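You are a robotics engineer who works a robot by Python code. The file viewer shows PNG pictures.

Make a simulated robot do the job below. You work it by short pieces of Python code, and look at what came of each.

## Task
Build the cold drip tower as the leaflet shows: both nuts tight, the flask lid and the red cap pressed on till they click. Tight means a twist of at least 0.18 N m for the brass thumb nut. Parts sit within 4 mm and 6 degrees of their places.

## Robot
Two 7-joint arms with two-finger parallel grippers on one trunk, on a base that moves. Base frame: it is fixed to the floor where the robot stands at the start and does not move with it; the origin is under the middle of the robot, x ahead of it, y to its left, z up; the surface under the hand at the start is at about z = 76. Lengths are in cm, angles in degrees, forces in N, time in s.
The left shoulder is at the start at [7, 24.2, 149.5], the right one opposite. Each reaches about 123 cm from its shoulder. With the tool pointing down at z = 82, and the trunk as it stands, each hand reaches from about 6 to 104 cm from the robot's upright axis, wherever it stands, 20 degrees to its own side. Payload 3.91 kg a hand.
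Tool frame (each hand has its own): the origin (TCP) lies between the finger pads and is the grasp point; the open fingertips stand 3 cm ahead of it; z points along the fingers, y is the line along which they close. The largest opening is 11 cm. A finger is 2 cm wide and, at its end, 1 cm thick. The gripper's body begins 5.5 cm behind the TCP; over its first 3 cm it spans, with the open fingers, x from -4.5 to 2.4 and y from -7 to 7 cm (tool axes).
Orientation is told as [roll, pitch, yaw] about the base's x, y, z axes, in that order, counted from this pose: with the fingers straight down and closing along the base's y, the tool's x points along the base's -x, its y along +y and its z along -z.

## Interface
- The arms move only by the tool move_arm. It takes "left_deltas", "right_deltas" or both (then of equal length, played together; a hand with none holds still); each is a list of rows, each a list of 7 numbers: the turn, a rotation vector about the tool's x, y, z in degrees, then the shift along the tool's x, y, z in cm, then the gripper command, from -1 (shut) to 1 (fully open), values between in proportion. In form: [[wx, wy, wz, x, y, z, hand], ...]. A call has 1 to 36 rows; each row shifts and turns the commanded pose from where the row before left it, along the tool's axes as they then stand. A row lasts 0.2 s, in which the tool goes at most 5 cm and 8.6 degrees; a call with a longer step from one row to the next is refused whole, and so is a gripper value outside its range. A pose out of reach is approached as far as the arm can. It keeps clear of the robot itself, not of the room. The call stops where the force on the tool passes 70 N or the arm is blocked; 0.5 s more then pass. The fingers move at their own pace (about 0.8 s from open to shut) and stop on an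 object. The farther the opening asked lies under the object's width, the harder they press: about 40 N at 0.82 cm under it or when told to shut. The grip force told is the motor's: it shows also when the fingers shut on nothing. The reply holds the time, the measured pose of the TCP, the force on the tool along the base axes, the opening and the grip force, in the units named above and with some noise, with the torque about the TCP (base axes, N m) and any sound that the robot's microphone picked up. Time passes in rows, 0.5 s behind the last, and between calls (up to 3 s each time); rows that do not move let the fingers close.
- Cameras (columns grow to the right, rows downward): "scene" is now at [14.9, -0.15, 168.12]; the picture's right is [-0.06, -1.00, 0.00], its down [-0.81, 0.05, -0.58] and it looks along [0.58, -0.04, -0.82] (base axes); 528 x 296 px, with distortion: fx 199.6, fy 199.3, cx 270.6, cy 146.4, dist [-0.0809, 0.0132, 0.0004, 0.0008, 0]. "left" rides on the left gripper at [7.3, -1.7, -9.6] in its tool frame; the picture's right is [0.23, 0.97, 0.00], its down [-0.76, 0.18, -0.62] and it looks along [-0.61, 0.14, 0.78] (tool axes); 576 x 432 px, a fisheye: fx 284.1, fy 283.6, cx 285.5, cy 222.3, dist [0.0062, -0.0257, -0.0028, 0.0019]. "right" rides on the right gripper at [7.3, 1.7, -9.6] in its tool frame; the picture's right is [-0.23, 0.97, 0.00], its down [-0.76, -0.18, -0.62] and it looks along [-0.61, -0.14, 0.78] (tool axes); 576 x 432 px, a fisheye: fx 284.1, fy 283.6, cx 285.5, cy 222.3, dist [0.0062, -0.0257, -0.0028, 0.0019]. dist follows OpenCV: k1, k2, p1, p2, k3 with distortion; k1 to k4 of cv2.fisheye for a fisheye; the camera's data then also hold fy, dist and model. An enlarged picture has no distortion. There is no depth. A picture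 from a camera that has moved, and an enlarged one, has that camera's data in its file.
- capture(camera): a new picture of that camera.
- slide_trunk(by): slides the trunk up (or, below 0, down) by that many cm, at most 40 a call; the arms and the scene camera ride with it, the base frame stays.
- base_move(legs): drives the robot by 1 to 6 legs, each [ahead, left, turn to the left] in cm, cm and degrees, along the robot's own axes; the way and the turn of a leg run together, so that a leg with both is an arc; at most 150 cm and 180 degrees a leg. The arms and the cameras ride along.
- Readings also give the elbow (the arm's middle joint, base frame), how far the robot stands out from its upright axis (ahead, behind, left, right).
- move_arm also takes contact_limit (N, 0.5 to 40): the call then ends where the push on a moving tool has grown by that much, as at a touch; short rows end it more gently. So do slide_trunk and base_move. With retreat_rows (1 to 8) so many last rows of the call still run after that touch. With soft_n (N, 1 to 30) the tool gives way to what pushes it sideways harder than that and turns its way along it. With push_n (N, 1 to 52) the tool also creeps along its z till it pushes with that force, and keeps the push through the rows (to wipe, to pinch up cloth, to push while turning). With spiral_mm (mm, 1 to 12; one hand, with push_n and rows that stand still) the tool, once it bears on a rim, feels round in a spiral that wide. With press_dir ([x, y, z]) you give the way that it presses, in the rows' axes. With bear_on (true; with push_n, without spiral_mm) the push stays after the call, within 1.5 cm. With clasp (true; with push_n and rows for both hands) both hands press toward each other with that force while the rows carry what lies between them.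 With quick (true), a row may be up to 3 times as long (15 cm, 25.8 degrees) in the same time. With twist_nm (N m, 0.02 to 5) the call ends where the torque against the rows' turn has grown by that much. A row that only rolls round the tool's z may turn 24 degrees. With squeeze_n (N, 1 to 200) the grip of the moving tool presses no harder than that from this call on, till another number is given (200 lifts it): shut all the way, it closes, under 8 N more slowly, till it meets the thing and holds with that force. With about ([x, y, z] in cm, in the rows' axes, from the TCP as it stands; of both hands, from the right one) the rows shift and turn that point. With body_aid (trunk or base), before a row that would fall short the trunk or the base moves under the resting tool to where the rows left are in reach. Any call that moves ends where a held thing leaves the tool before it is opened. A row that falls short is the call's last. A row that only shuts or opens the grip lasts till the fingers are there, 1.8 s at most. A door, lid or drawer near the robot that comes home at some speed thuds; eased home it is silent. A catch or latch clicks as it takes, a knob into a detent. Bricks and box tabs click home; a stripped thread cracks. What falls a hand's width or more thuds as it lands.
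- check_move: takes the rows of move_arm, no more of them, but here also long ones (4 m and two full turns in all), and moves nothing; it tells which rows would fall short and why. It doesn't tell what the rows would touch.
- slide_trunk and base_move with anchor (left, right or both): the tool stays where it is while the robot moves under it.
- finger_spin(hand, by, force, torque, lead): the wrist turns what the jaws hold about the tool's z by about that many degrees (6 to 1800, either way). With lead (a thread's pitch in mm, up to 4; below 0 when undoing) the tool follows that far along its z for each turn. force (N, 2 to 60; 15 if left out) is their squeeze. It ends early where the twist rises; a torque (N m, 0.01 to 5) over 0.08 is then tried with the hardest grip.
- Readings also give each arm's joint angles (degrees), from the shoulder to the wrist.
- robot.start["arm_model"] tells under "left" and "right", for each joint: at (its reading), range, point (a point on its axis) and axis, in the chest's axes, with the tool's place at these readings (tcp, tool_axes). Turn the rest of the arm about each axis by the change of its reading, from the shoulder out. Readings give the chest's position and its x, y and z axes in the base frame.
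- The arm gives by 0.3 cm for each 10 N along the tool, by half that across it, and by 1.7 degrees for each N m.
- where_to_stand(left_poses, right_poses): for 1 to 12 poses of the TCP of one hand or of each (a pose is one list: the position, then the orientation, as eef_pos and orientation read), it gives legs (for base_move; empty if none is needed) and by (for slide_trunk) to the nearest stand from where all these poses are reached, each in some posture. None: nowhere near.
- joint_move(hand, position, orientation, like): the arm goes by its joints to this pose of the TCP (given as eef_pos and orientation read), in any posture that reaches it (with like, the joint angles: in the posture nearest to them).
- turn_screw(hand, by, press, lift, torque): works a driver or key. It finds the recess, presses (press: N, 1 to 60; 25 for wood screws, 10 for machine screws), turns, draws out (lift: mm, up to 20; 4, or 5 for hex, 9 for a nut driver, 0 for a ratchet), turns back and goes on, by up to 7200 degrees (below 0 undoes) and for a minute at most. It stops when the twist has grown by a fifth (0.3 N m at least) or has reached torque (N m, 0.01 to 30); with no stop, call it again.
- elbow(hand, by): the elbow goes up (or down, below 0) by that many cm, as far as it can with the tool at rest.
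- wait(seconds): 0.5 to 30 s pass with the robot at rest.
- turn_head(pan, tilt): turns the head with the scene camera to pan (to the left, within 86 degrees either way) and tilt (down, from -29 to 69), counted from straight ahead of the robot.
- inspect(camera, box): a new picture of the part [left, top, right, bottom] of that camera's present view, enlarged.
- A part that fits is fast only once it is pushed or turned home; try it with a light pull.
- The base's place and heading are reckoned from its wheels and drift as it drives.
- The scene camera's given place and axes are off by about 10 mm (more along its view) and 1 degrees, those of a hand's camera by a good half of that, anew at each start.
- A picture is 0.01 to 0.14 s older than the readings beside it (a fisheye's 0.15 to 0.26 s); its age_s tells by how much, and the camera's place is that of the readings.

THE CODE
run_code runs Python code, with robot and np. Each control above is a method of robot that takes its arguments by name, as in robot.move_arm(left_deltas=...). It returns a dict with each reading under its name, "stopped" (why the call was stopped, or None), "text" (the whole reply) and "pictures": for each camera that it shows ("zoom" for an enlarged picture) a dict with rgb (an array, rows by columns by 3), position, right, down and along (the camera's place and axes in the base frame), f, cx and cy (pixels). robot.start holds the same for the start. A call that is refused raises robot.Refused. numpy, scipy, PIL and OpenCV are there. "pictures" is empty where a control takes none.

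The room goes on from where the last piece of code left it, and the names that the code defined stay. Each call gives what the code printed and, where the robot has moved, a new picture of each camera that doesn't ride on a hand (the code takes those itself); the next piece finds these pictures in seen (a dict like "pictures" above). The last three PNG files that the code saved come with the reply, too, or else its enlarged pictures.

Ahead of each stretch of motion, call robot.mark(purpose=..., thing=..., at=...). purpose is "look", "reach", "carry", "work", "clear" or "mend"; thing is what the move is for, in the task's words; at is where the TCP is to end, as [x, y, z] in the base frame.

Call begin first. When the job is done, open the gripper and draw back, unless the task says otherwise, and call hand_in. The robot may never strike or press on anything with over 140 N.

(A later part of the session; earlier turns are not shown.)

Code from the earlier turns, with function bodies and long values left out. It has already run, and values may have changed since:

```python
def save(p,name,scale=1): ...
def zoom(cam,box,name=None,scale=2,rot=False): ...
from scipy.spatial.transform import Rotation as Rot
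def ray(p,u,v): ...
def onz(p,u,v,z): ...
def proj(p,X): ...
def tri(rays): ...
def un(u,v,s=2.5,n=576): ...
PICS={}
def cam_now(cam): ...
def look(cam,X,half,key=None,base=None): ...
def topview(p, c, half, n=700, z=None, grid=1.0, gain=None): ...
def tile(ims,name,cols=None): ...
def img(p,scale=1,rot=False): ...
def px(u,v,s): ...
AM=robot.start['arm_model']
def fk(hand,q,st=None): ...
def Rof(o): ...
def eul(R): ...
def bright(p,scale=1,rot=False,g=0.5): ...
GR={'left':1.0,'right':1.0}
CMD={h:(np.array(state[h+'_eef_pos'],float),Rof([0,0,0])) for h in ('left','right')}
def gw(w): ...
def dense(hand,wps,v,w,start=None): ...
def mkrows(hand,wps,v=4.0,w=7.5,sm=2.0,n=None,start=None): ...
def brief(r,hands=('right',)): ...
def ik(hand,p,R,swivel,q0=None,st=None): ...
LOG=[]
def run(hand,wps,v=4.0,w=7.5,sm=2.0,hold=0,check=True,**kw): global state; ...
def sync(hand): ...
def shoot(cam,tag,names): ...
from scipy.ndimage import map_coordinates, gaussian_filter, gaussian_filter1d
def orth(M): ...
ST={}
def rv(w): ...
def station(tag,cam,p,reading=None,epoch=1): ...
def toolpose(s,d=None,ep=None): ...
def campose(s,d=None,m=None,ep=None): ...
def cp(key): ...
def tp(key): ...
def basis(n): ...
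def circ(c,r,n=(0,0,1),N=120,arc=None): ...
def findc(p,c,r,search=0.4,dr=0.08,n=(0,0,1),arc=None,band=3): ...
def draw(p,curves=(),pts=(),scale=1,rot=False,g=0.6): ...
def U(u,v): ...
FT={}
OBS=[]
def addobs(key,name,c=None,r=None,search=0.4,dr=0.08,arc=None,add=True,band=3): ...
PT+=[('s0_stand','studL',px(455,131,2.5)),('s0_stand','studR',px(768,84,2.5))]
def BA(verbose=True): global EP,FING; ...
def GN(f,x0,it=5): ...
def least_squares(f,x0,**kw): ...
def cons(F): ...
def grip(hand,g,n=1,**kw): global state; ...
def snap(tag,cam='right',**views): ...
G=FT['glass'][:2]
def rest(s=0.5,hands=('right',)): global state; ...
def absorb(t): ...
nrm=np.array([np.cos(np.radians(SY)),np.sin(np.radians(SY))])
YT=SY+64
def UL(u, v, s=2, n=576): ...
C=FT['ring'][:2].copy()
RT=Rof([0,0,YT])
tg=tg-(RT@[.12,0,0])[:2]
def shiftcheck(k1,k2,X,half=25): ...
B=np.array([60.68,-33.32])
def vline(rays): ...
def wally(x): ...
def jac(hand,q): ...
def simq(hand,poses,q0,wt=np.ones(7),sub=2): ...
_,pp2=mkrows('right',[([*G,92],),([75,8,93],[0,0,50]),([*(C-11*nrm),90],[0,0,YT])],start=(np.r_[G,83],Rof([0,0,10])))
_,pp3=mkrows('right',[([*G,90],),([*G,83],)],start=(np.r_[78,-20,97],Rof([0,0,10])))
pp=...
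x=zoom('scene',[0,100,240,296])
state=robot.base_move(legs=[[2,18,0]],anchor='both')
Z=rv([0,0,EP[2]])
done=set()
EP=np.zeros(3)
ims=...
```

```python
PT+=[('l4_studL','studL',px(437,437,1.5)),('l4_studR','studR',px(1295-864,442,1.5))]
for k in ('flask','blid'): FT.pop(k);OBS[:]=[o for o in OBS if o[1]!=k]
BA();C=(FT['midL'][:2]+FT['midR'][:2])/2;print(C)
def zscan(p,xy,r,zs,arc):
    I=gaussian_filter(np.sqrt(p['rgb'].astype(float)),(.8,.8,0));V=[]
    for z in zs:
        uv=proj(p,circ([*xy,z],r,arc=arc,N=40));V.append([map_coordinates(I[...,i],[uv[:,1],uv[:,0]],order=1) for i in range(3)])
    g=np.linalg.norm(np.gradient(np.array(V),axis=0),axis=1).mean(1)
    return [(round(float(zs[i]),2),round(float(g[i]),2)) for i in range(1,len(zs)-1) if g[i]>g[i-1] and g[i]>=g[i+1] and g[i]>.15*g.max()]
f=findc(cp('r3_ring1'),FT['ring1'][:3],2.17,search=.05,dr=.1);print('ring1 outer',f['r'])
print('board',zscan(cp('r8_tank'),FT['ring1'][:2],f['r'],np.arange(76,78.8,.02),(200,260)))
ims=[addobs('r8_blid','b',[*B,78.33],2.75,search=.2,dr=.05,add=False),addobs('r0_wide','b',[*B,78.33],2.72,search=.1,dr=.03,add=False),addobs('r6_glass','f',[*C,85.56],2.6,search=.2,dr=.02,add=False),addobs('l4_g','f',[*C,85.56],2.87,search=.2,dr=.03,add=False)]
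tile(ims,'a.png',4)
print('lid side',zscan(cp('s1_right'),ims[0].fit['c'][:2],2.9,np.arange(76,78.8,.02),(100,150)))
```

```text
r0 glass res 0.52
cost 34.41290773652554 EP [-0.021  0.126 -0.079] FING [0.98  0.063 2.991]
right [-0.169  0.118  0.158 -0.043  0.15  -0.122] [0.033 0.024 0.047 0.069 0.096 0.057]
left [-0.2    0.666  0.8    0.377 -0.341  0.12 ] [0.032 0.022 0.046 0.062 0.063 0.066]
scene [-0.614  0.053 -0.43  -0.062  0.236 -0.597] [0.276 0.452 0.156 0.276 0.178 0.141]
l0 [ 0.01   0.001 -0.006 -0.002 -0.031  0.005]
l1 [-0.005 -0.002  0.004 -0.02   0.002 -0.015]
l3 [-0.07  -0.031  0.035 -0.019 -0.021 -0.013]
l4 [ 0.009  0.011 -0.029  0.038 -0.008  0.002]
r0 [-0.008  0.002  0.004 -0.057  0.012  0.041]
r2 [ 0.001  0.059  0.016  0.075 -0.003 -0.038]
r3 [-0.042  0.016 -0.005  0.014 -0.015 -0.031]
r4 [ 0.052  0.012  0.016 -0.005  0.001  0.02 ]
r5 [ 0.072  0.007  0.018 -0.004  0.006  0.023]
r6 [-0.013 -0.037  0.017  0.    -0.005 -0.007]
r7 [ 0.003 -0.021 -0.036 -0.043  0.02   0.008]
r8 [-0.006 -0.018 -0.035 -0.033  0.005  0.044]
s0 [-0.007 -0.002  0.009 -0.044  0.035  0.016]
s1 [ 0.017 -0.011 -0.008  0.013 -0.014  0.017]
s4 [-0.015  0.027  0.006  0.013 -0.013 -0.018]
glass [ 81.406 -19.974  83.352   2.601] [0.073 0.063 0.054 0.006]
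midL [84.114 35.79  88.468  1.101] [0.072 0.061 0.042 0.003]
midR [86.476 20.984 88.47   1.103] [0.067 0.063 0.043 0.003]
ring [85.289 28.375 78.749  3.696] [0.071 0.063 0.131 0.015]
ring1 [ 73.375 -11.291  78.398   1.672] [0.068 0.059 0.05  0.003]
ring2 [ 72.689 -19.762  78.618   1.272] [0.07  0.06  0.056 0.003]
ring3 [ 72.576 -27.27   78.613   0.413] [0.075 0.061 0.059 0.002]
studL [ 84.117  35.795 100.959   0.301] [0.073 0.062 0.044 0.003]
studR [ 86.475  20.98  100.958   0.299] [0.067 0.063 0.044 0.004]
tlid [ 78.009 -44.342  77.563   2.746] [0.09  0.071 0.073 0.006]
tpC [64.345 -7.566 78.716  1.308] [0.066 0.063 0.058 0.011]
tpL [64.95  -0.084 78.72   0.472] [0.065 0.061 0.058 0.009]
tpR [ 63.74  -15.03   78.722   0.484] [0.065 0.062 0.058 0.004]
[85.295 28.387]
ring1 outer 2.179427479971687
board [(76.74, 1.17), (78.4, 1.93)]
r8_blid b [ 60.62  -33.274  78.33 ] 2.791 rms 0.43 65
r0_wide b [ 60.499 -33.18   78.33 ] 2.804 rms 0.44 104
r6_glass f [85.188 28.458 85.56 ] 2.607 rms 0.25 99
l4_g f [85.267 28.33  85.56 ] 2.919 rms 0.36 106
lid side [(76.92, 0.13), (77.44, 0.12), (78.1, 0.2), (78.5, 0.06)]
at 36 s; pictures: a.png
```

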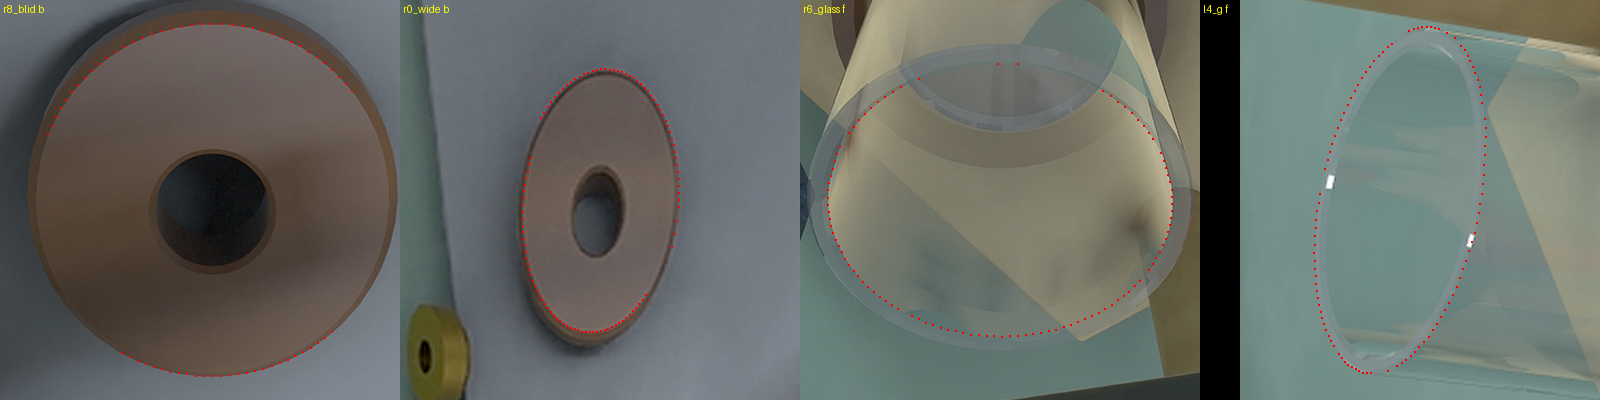

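```python
def guard(hand,wps,**k):
    rows,poses=mkrows(hand,wps,**k);S=simq(hand,poses,state[hand+'_joint angles'])
    cl=min(E[1]-wally(E[0]) for q,E in S);Q=np.array([q for q,E in S])
    print('rows',len(rows),'elbow-wall %.1f'%cl,'elbow zmin %.1f'%min(E[2] for q,E in S),'qmin',Q.min(0).round(),'qmax',Q.max(0).round(),'end',S[-1][1].round())
    return cl
def go(wps,hand='right',v=4.0,w=7.5,sm=2.0,**kw):
    assert guard(hand,wps,v=v,w=w,sm=sm)>11
    return run(hand,wps,v=v,w=w,sm=sm,**kw)
CMD['right']=(toolpose(ST['r8'])[0],Rof([0.1,0,-5.2]))
B=np.array([60.58,-33.26])
go([([*B,84.5],[0,0,-5],gw(7.2)),([*B,80.5],None,None,2)],v=3,hold=1)
o=snap('r9',blid=([*B,78.3],4))
f=findc(tp('r9_blid'),[0,0,2.3],2.88,search=.4,dr=.05);print(f['c'],f['r'],f['rms'],f['n'])
tile([draw(tp('r9_blid'),pts=[f['pts']],scale=1.4,rot=True)],'a.png')
assert np.linalg.norm(f['c'][:2])<.3 and abs(state['right_eef_pos'][2]-80.5)<.2
grip('right',-1,squeeze_n=25)
F_=np.array([85.24,28.40])
robot.mark(purpose='carry',thing='brown lid',at=[*map(float,F_),88.5])
go([([*B,86],),([61,-27,92],[0,0,5]),([70,12,94],[0,0,55]),([*(F_-10*nrm),93],[0,0,YT]),([*F_,92],None,None,3),([*F_,90.2],None,None,1.2)],hold=2)
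o=snap('r10',blid=([*F_,87],4.5),midR=(FT['midR'][:3],2.5))
look('left',[*F_,86.5],4.5,'l4_g')
f=findc(tp('r10_blid'),[0,0,2.3],2.88,search=.4,dr=.05);print(f['c'],f['r'],f['rms'],f['n'])
im=addobs('r10_midR','midR',dr=.02)
tile([draw(tp('r10_blid'),pts=[f['pts']],scale=1.4,rot=True),draw(cp('l4_g'),[circ([*F_,85.56],2.9,N=300),circ([*F_,87.2],2.9,N=300),circ([*F_,86.45],2.4,N=300)],scale=1.4,rot=-90)],'b.png')
```

```text
rows 6 elbow-wall 21.4 elbow zmin 113.4 qmin [-21.  48.   3.  94.  47. -82.   6.] qmax [-18.  51.   7. 101.  50. -77.   9.] end [ 12. -32. 113.]
t 38.6 stopped: None
  right [60.59, -33.11, 80.53] [0.2, 0.1, -5.2] F [0.1, 0.3, -0.2] M [-0.02, -0.02, 0.01] w 7.19 0.0 q [-17.9, 47.5, 2.7, 94.3, 47.3, -76.8, 6.5] elb [11.96, -31.25, 113.74]
  > right joints allow a turn about the tool's z of: [280.0, -190.0]
r9 pose-cmd [-0.009  0.201 -0.018] [ 0.187  0.122 -0.17 ]
[ 0.036 -0.144  2.3  ] 2.899029928641716 0.25059879833076215 110
t 40.0 stopped: None
  right [60.61, -33.09, 80.57] [-0.1, 0.0, -5.2] F [0.2, 0.5, -0.6] M [-0.02, -0.05, 0.0] w 5.64 22.2 q [-18.0, 47.5, 2.6, 94.5, 47.0, -76.7, 6.7] elb [12.33, -31.44, 113.57]
  > right joints allow a turn about the tool's z of: [280.0, -190.0]
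rows 25 elbow-wall 20.6 elbow zmin 104.1 qmin [ -21.   18.  -49.   89.   34. -103.  -27.] qmax [ 31.  53.   5. 117.  50. -78.   8.] end [ 48.  -6. 106.]
t 46.1 stopped: None
  right [85.28, 28.69, 90.14] [0.1, -0.1, 73.0] F [-0.4, -0.4, -0.5] M [0.0, -0.02, 0.0] w 5.64 23.1 q [30.2, 18.5, -48.2, 90.8, 34.2, -97.8, -27.1] elb [48.22, -6.02, 105.38]
  > right joints allow a turn about the tool's z of: [140.0, -160.0]
r10 pose-cmd [ 0.068  0.282 -0.024] [ 0.079  0.043 -0.084]
[0.013 0.002 2.3  ] 2.8920443335187778 0.21044738981388192 107
r10_midR midR [86.48  20.924 88.47 ] 1.091 rms 0.19 87
at 46 s; pictures: scene, a.png, b.png
```

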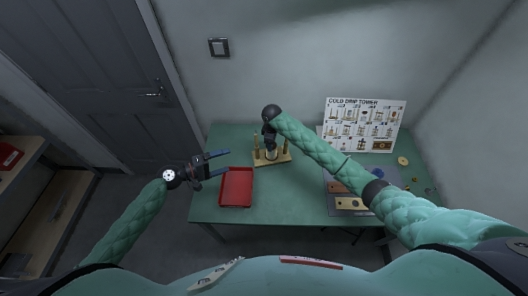

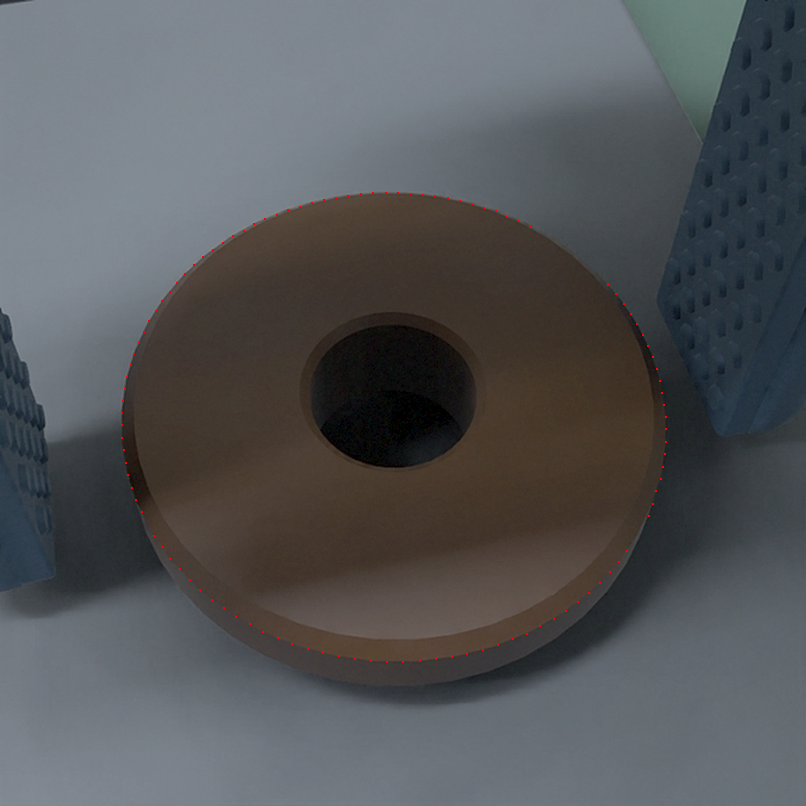

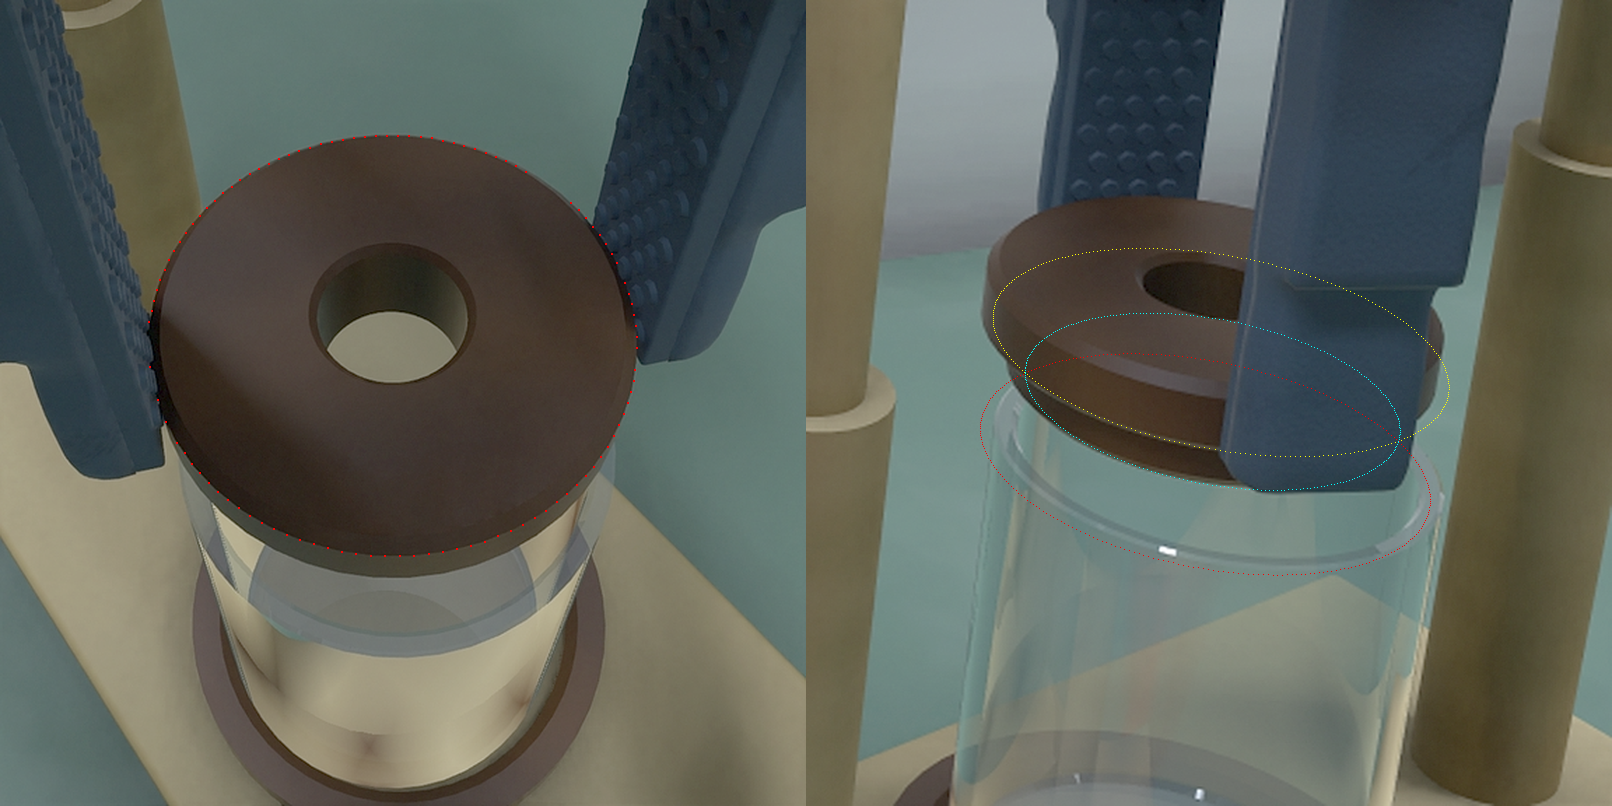

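```python
g1=findc(tp('r10_blid'),[.2,0,4.6],2.9,search=.3,dr=.01,arc=(-55,55));print(g1['c'],g1['r'],g1['rms'],g1['n'])
P10,R10=toolpose(ST['r10']);print(P10,R10@g1['c'])
p=cp('l4_g')
a1=findc(p,[85.3,28.2,85.56],2.9,search=.3,dr=.01,arc=(30,240));a2=findc(p,[85.4,28.45,87.86],2.9,search=.2,dr=.01,arc=(-40,140));print(a1['c'],a1['r'],a1['n'],a2['c'],a2['r'],a2['n'])
tile([draw(tp('r10_blid'),pts=[g1['pts']],scale=1.4,rot=True),draw(p,pts=[a1['pts'],a2['pts']],scale=1.4,rot=-90)],'b.png')
```

```text
[0.375 0.005 4.6  ] 2.8908143425681634 0.21819607389110046 106
[85.308 28.682 90.176] [-0.118 -0.35  -4.6  ]
[85.351 28.07  85.56 ] 2.895110139092818 96 [85.388 28.334 87.86 ] 3.023755664502754 101
at 46 s; pictures: b.png
```

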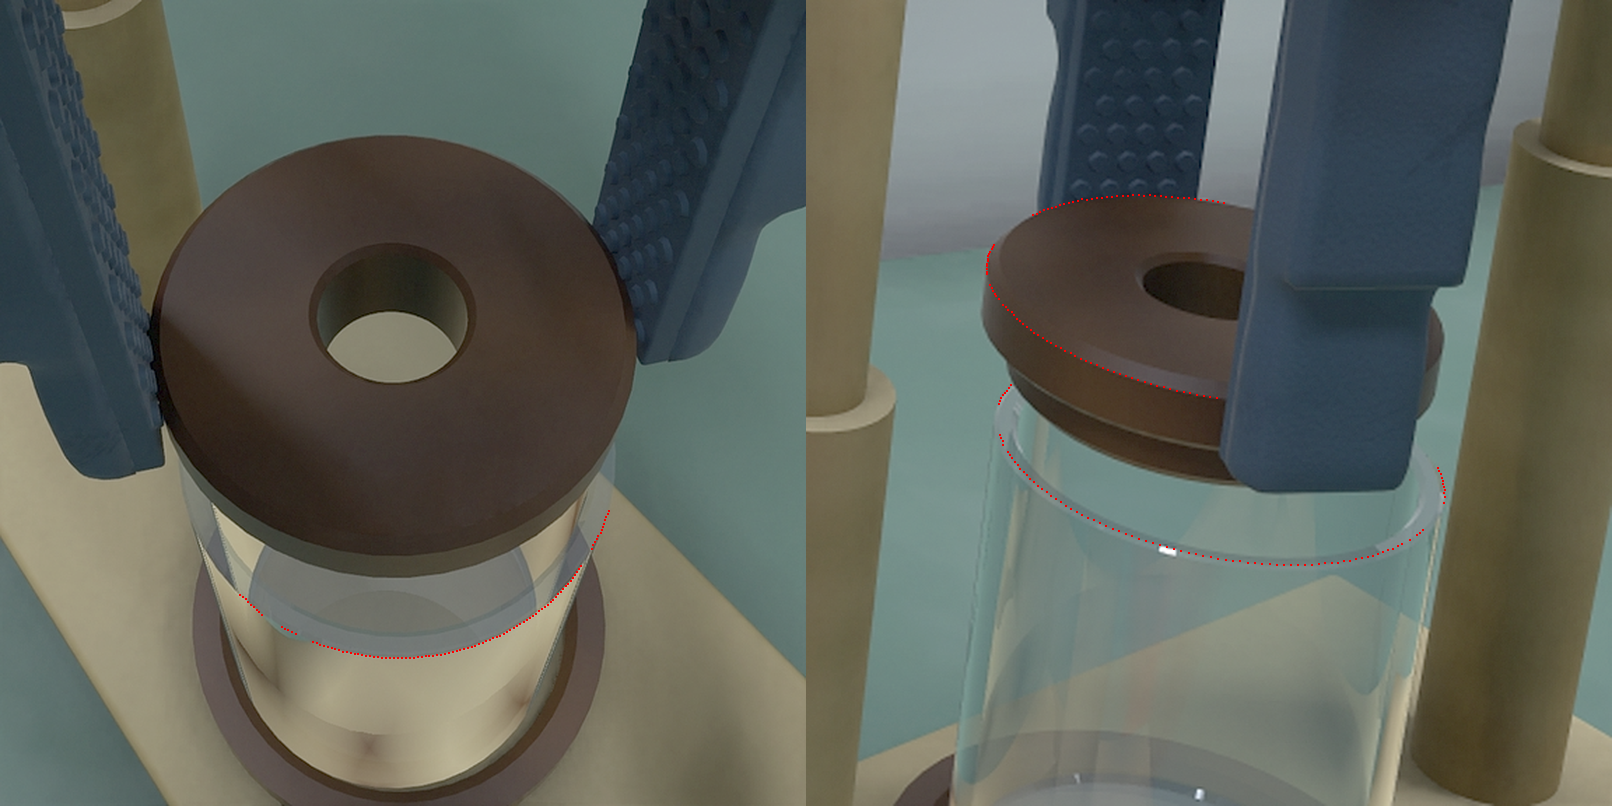

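```python
CMD['right']=(CMD['right'][0]+[.04,.22,0],CMD['right'][1])
F_=CMD['right'][0][:2]+[-.10,-.31];print(F_)
go([([*F_,89.7],),([*F_,88.1],)],v=.25,sm=.01,contact_limit=10)
rest()
look('left',[*F_,86.5],4.5,'l4_g');o=snap('r11',blid=([*F_,86],4.5))
tile([bright(o[0],1.4,True),draw(cp('l4_g'),scale=1.4,rot=-90)],'b.png')
```

```text
[85.18 28.31]
rows 9 elbow-wall 52.5 elbow zmin 105.4 qmin [ 30.  18. -49.  89.  34. -98. -28.] qmax [ 30.  19. -48.  90.  34. -96. -27.] end [ 48.  -6. 105.]
t 48.7 stopped: stopped in row 9 (right hand): the force on the tool changed by as much as was asked; the commanded pose now lies on the row's line, as far along as the tool got
  right [85.21, 28.18, 88.72] [0.0, -0.1, 73.0] F [1.8, 0.9, 1.9] M [0.03, -0.07, 0.01] w 5.64 23.2 q [29.7, 18.6, -48.4, 89.8, 33.8, -96.3, -27.6] elb [48.05, -6.25, 105.25]
  > right joints allow a turn about the tool's z of: [150.0, -160.0]
  > stopped in row 9 (right hand): the force on the tool changed by as much as was asked; the commanded pose now lies on the row's line, as far along as the tool got
t 49.2 stopped: None
  right [85.18, 28.18, 88.72] [0.0, -0.1, 73.0] F [-0.2, 0.3, 1.2] M [0.02, -0.04, -0.02] w 5.64 23.3 q [29.7, 18.6, -48.4, 89.8, 33.8, -96.3, -27.6] elb [48.09, -6.0, 105.69]
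r11 pose-cmd [-0.029  0.122 -0.039] [ 0.033 -0.013  0.008]
at 49 s; pictures: scene, b.png
```

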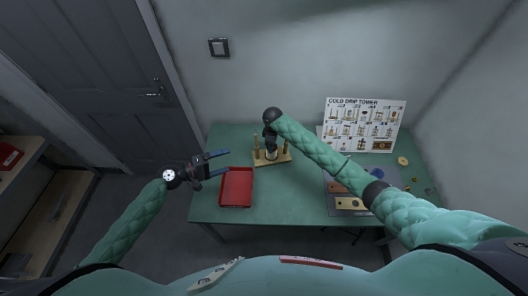

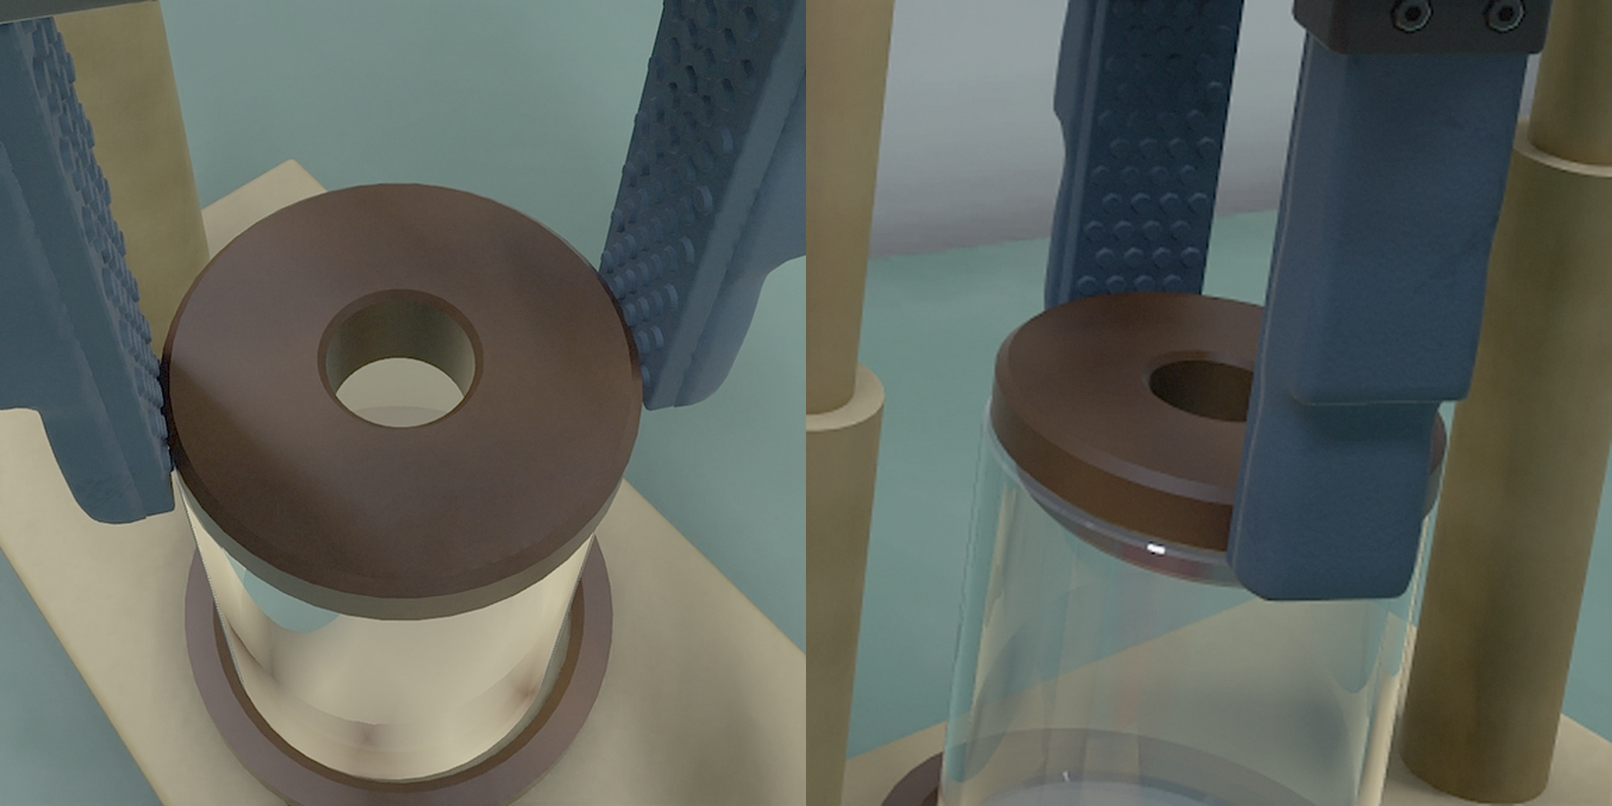

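```python
a=look('left',[*(F_+[-1.5,2.3]),85.6],2.5,'l4_g');b=look('scene',[*F_,86],3)
tile([bright(a,1.6).rotate(-90),bright(b,1.6)],'a.png')
print(zscan(cp('l4_g'),F_+[.1,-.2],2.9,np.arange(84,87.5,.01),(80,130)))
x=zoom('scene',[350,104,378,122]);y=zoom('scene',[316,128,346,148])
tile([bright(x,1.6),bright(y,1.6)],'b.png')
```

```text
[(85.27, 0.24), (85.46, 0.11), (85.52, 0.52), (85.61, 0.47), (85.74, 0.43), (86.39, 0.34), (86.62, 0.14)]
at 49 s; pictures: a.png, b.png
```

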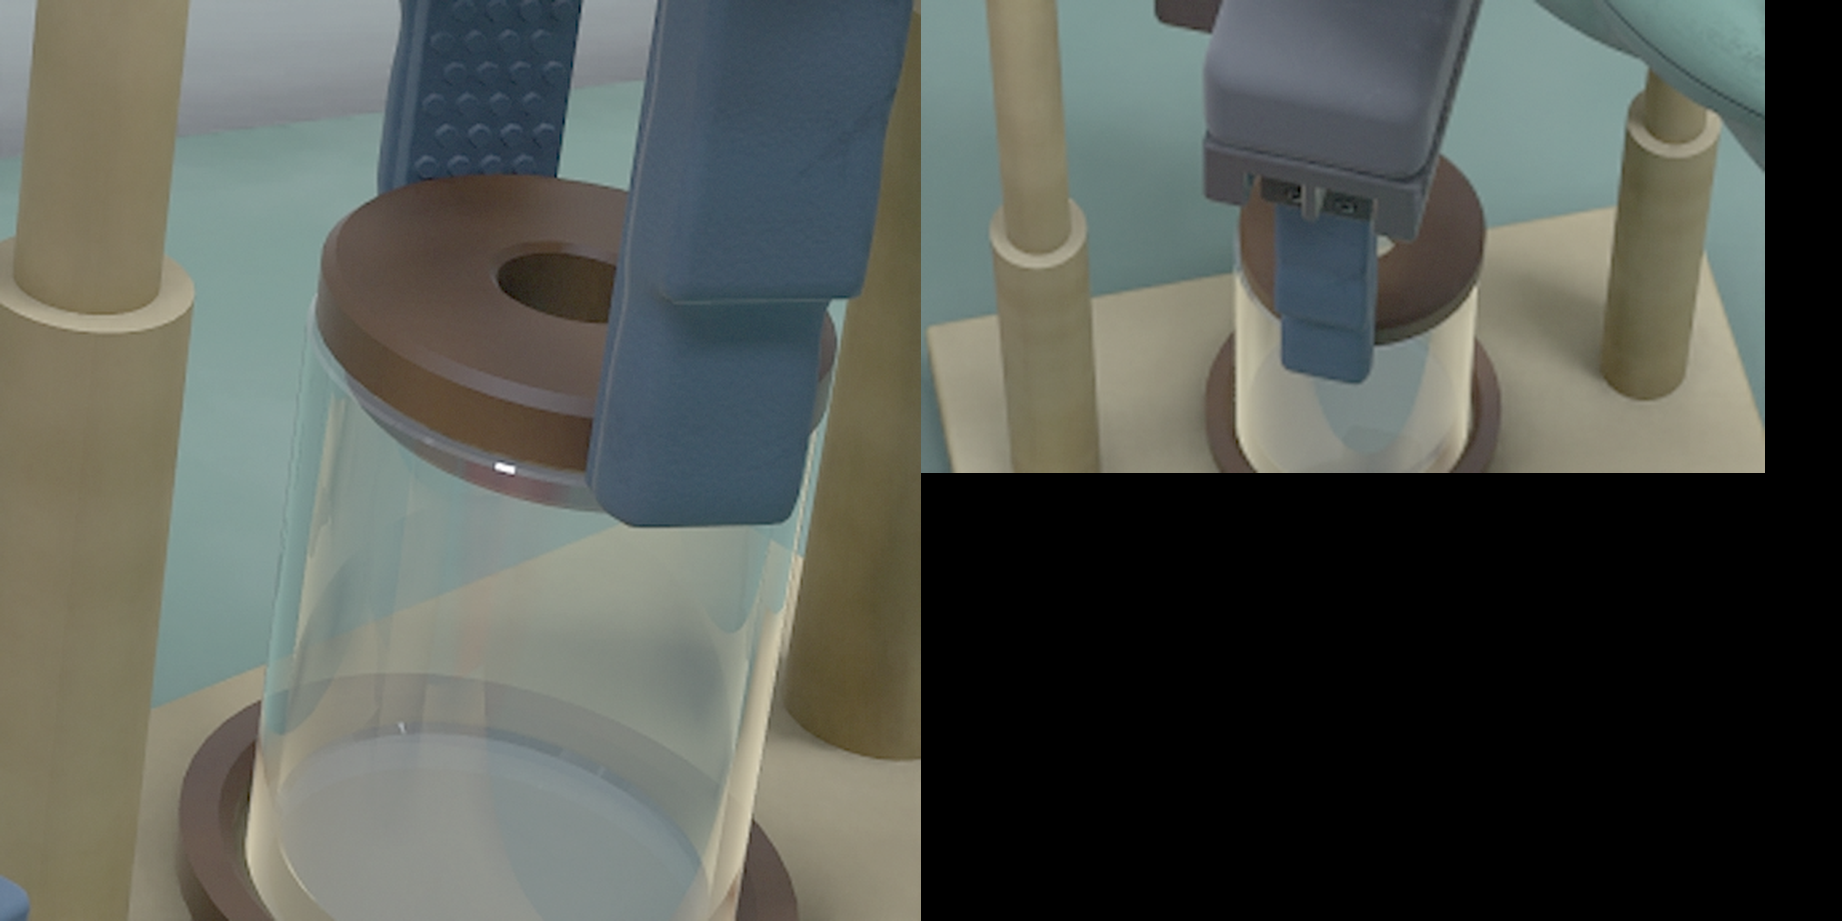

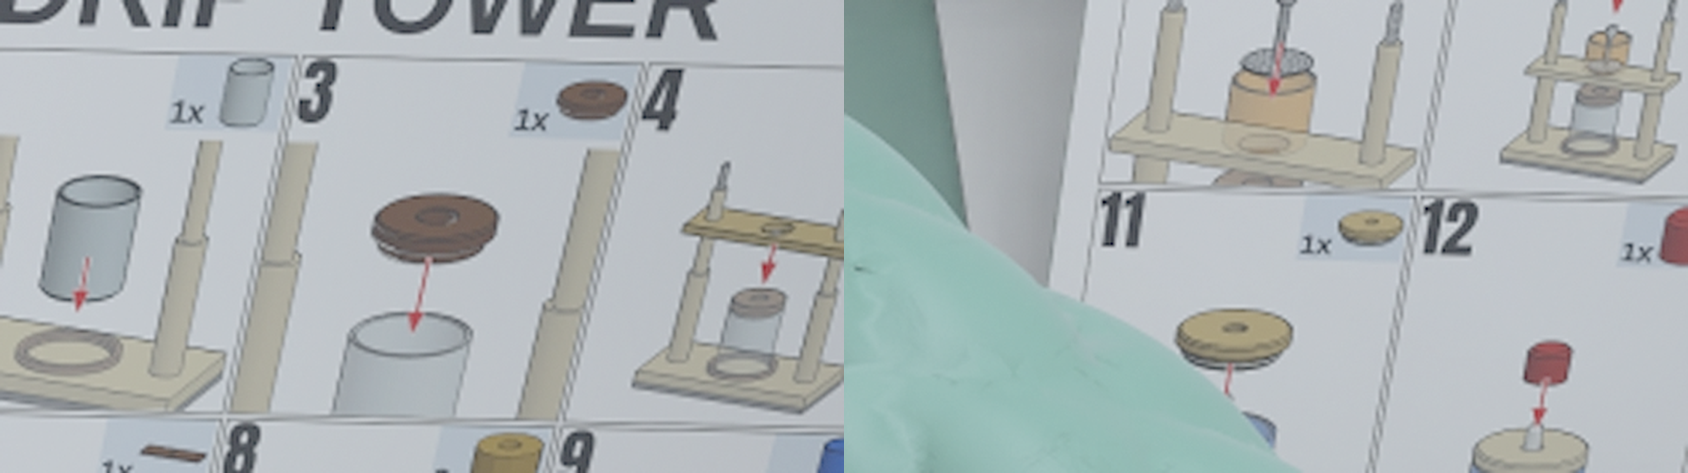

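```python
def push(n,rows=3,hand='right',d=(0,0,0),**kw):
    global state
    dt=CMD[hand][1].T@np.array(d,float)/rows
    r=robot.move_arm(**{hand+'_deltas':[[0,0,0,*map(float,dt),GR[hand]]]*rows},push_n=n,**kw);state=r;LOG.append(r['text']);sync(hand);brief(r,(hand,));return r
robot.mark(purpose='work',thing='brown lid',at=[*map(float,F_),88.5])
push(20,rows=4,d=(0,.1,0))
a=look('left',[*(F_+[-1.5,2.3]),85.6],2.5,'l4_g')
print(zscan(cp('l4_g'),F_+[.1,-.2],2.9,np.arange(84,87.5,.01),(80,130)))
tile([bright(a,1.6).rotate(-90)],'a.png')
```

```text
t 50.1 stopped: None
  right [85.2, 28.2, 88.68] [0.3, -0.1, 73.0] F [-3.2, -1.1, 20.4] M [0.0, 0.3, 0.02] w 5.64 22.9 q [29.9, 18.4, -48.4, 89.2, 34.1, -96.3, -27.9] elb [48.1, -5.87, 105.47]
  > right joints allow a turn about the tool's z of: [150.0, -160.0]
[(85.25, 0.26), (85.42, 0.11), (85.5, 0.52), (85.59, 0.44), (85.71, 0.5), (86.37, 0.35), (86.61, 0.15)]
at 50 s; pictures: scene, a.png
```

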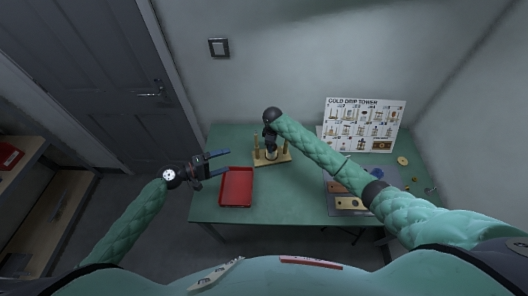

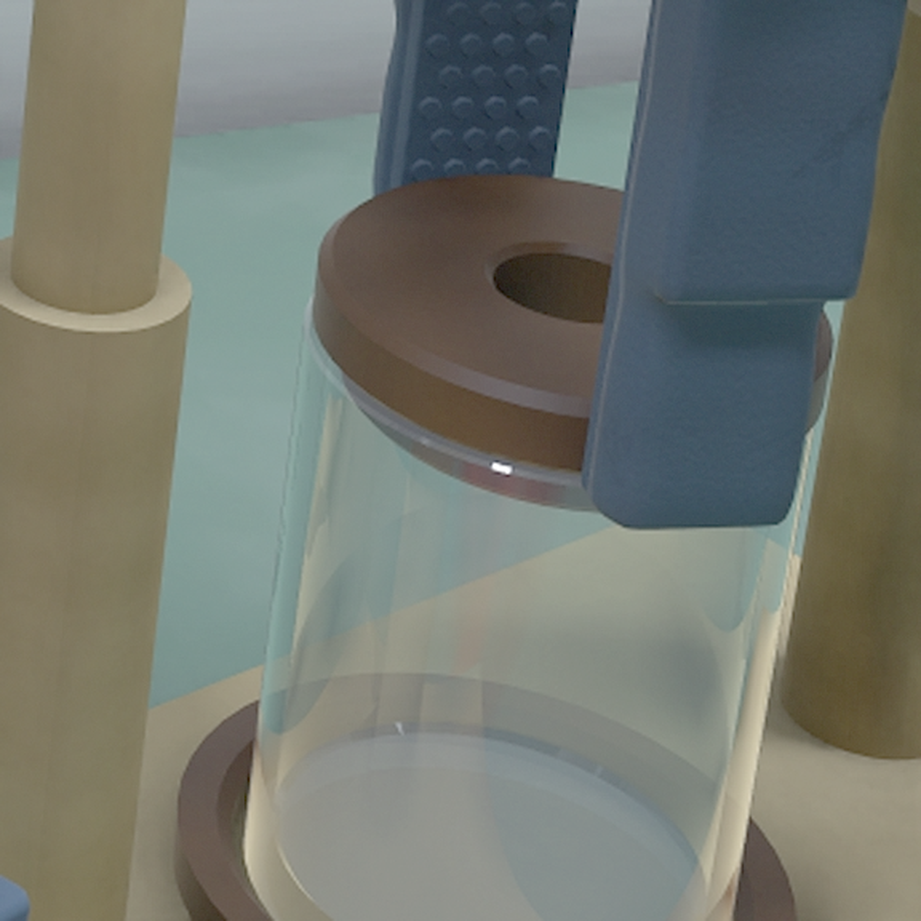

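```python
robot.mark(purpose='clear',thing='brown lid',at=[76,27,93])
grip('right',gw(8.2))
a=look('left',[*(F_+[-1.5,2.3]),85.6],2.5,'l4_g')
print(zscan(cp('l4_g'),F_+[.1,-.2],2.9,np.arange(84,87.5,.01),(80,130)))
o=snap('r11',blid=([*F_,86],4.5))
tile([bright(a,1.6).rotate(-90),bright(o[0],1.6,True)],'a.png')
p=cp('s1_plates')
for n,sv,r in (('mC',(533,488),1.7),('mR',(805,498),.82),('mL',(261,477),.82)):
    f=findc(p,onz(p,*px(*sv,2.5),78.72),r,search=.15,dr=.1,band=2);g=findc(cp('s4_plates'),f['c'],f['r'],search=.3,dr=.03,band=2);print(n,f['c'],f['r'],g['c'],g['r'],g['n'])
topview(p,[59.5,-10,78.72],12,n=1000).save('b.png')
```

```text
t 51.8 stopped: None
  right [85.16, 28.26, 88.79] [0.4, 0.0, 73.0] F [0.5, 0.0, -0.1] M [0.0, 0.01, -0.01] w 8.19 0.1 q [29.8, 18.5, -48.4, 89.7, 34.1, -96.7, -27.7] elb [48.03, -6.03, 105.56]
  > right joints allow a turn about the tool's z of: [150.0, -160.0]
[(85.23, 0.23), (85.42, 0.1), (85.44, 0.1), (85.5, 0.54), (85.59, 0.45), (85.7, 0.44), (86.35, 0.34), (86.58, 0.11)]
r11 pose-cmd [-0.041  0.094  0.118] [-0.072  0.128  0.047]
mC [55.981 -9.293 78.72 ] 1.6893279692722214 [55.977 -9.297 78.72 ] 1.6884910285437784 120
mR [ 55.255 -16.763  78.72 ] 0.8197869127896039 [ 55.257 -16.769  78.72 ] 0.8167912050281357 120
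mL [56.697 -1.828 78.72 ] 0.824200566391542 [56.692 -1.835 78.72 ] 0.8212678292862767 120
at 52 s; pictures: scene, a.png, b.png
```

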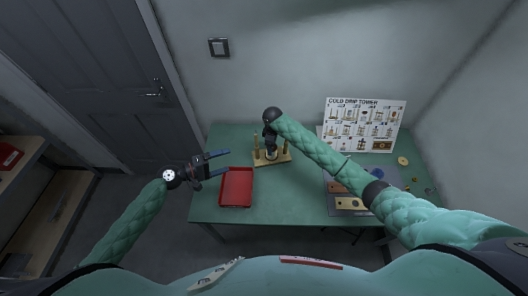

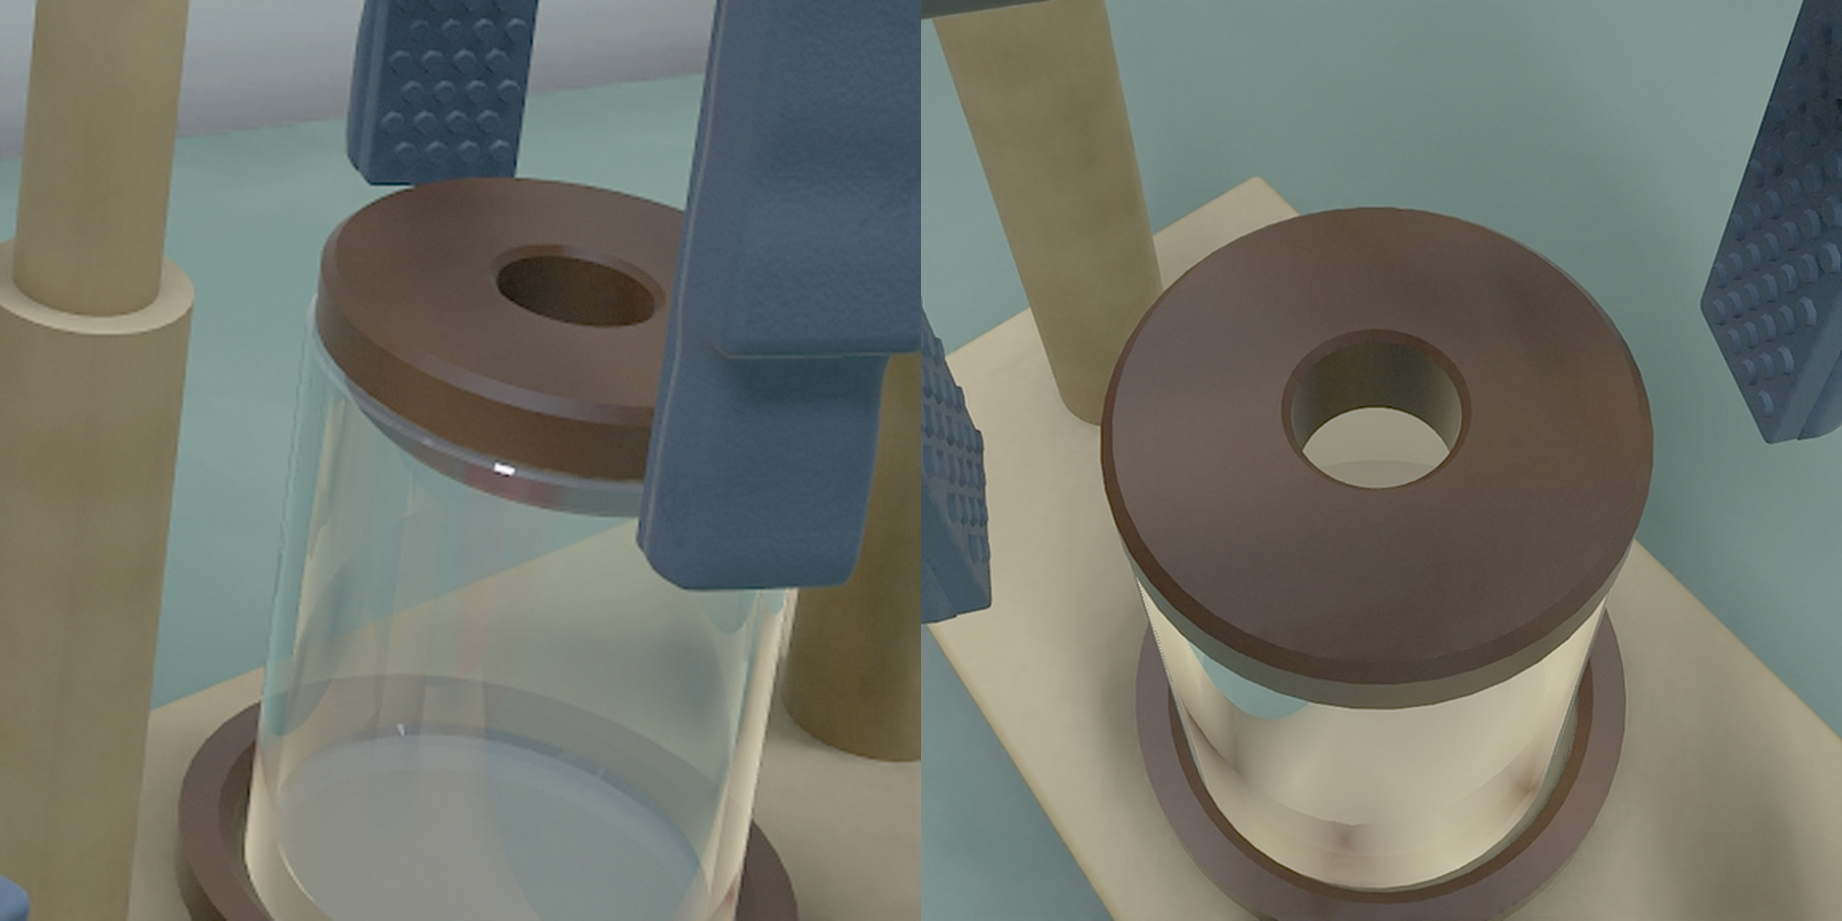

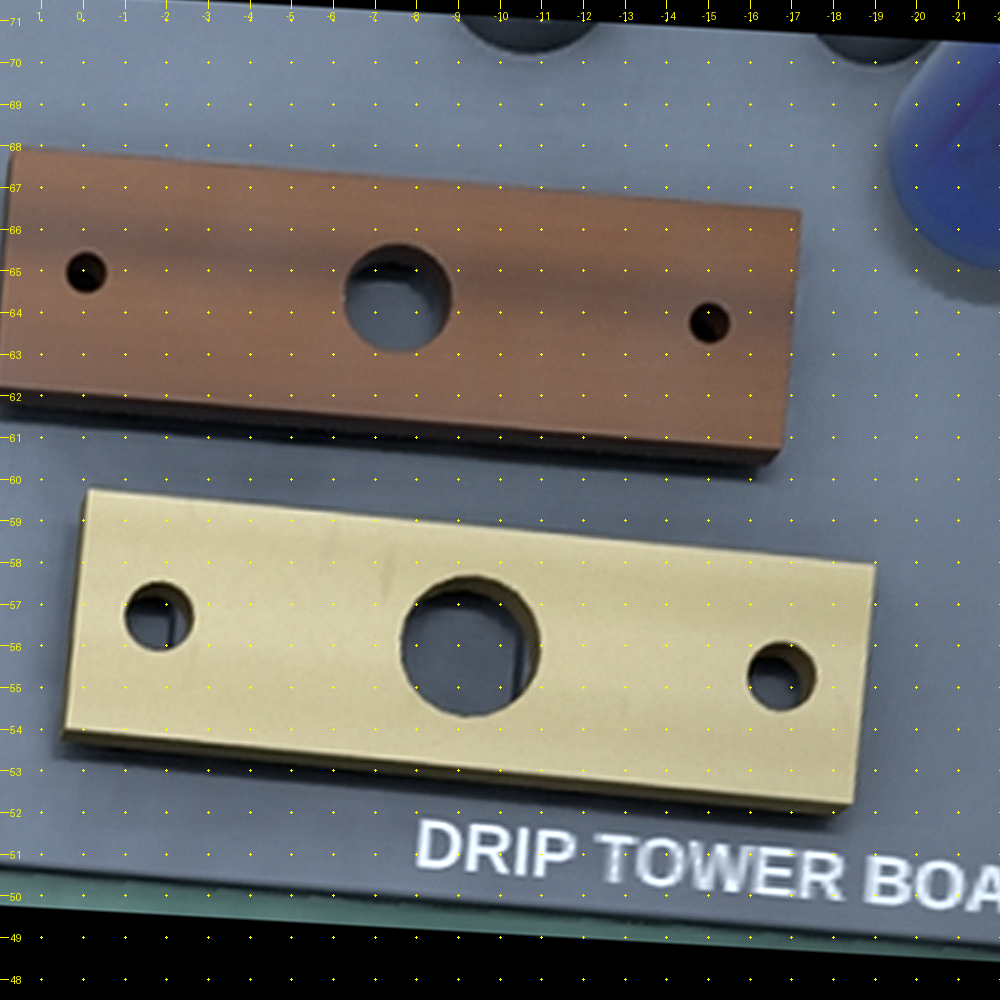

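```python
def resync(tag,hand='right'):
    P,R=toolpose(ST[tag]);CMD[hand]=(P,R)
resync('r11')
M=np.array([55.98,-9.3]);YM=84.5;RM=Rof([0,0,YM]);gM=M+RM[:2,0]*1.0
robot.mark(purpose='reach',thing='light shelf',at=[*map(float,gM),80.9])
go([([*CMD['right'][0][:2],91.5],None,None,2),([*(F_-10*nrm),93],[0,0,YT],gw(7),3),([*(gM+[2,4]),91],RM),([*gM,86],RM,None,3)],hold=2)
o=snap('r12',C=([*M,78.72],5),R=([55.26,-16.77,78.72],2),L=([56.7,-1.83,78.72],2),tpR=(FT['tpR'][:3],2),tpL=(FT['tpL'][:3],2),tank=([67.6,-21.8,81],6))
ims=[addobs('r12_C','mC',[*M,78.72],1.69,dr=.03),addobs('r12_R','mR',[55.26,-16.77,78.72],.83,dr=.03),addobs('r12_L','mL',[56.7,-1.83,78.72],.83,dr=.03),addobs('r12_tpR','tpR',dr=.03)]
tile(ims,'a.png',4);tile([img(PICS['r12_full'],1.5,True),img(o[0],1.2,True)],'b.png')
```

```text
rows 19 elbow-wall 16.1 elbow zmin 104.5 qmin [  -6.   18.  -48.   90.   35. -103.  -41.] qmax [ 30.  66. -35. 123.  47. -70. -22.] end [ 20. -40. 126.]
t 56.7 stopped: None
  right [55.91, -10.27, 84.91] [0.0, 0.0, 84.4] F [-0.5, 0.7, -0.5] M [-0.02, 0.01, -0.03] w 7.02 0.0 q [-4.8, 65.8, -38.1, 117.5, 45.1, -68.3, -40.5] elb [20.86, -39.7, 124.95]
  > right joints allow a turn about the tool's z of: [280.0, -140.0]
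r12 pose-cmd [ 0.031  0.004 -1.113] [-0.044 -0.068 -0.081]
r12_C mC [55.97  -9.087 78.72 ] 1.701 rms 0.37 118
r12_R mR [ 55.241 -16.584  78.72 ] 0.831 rms 0.44 113
r12_L mL [56.695 -1.581 78.72 ] 0.831 rms 0.31 120
r12_tpR tpR [ 63.747 -14.858  78.722] 0.48 rms 0.36 110
at 57 s; pictures: scene, a.png, b.png
```

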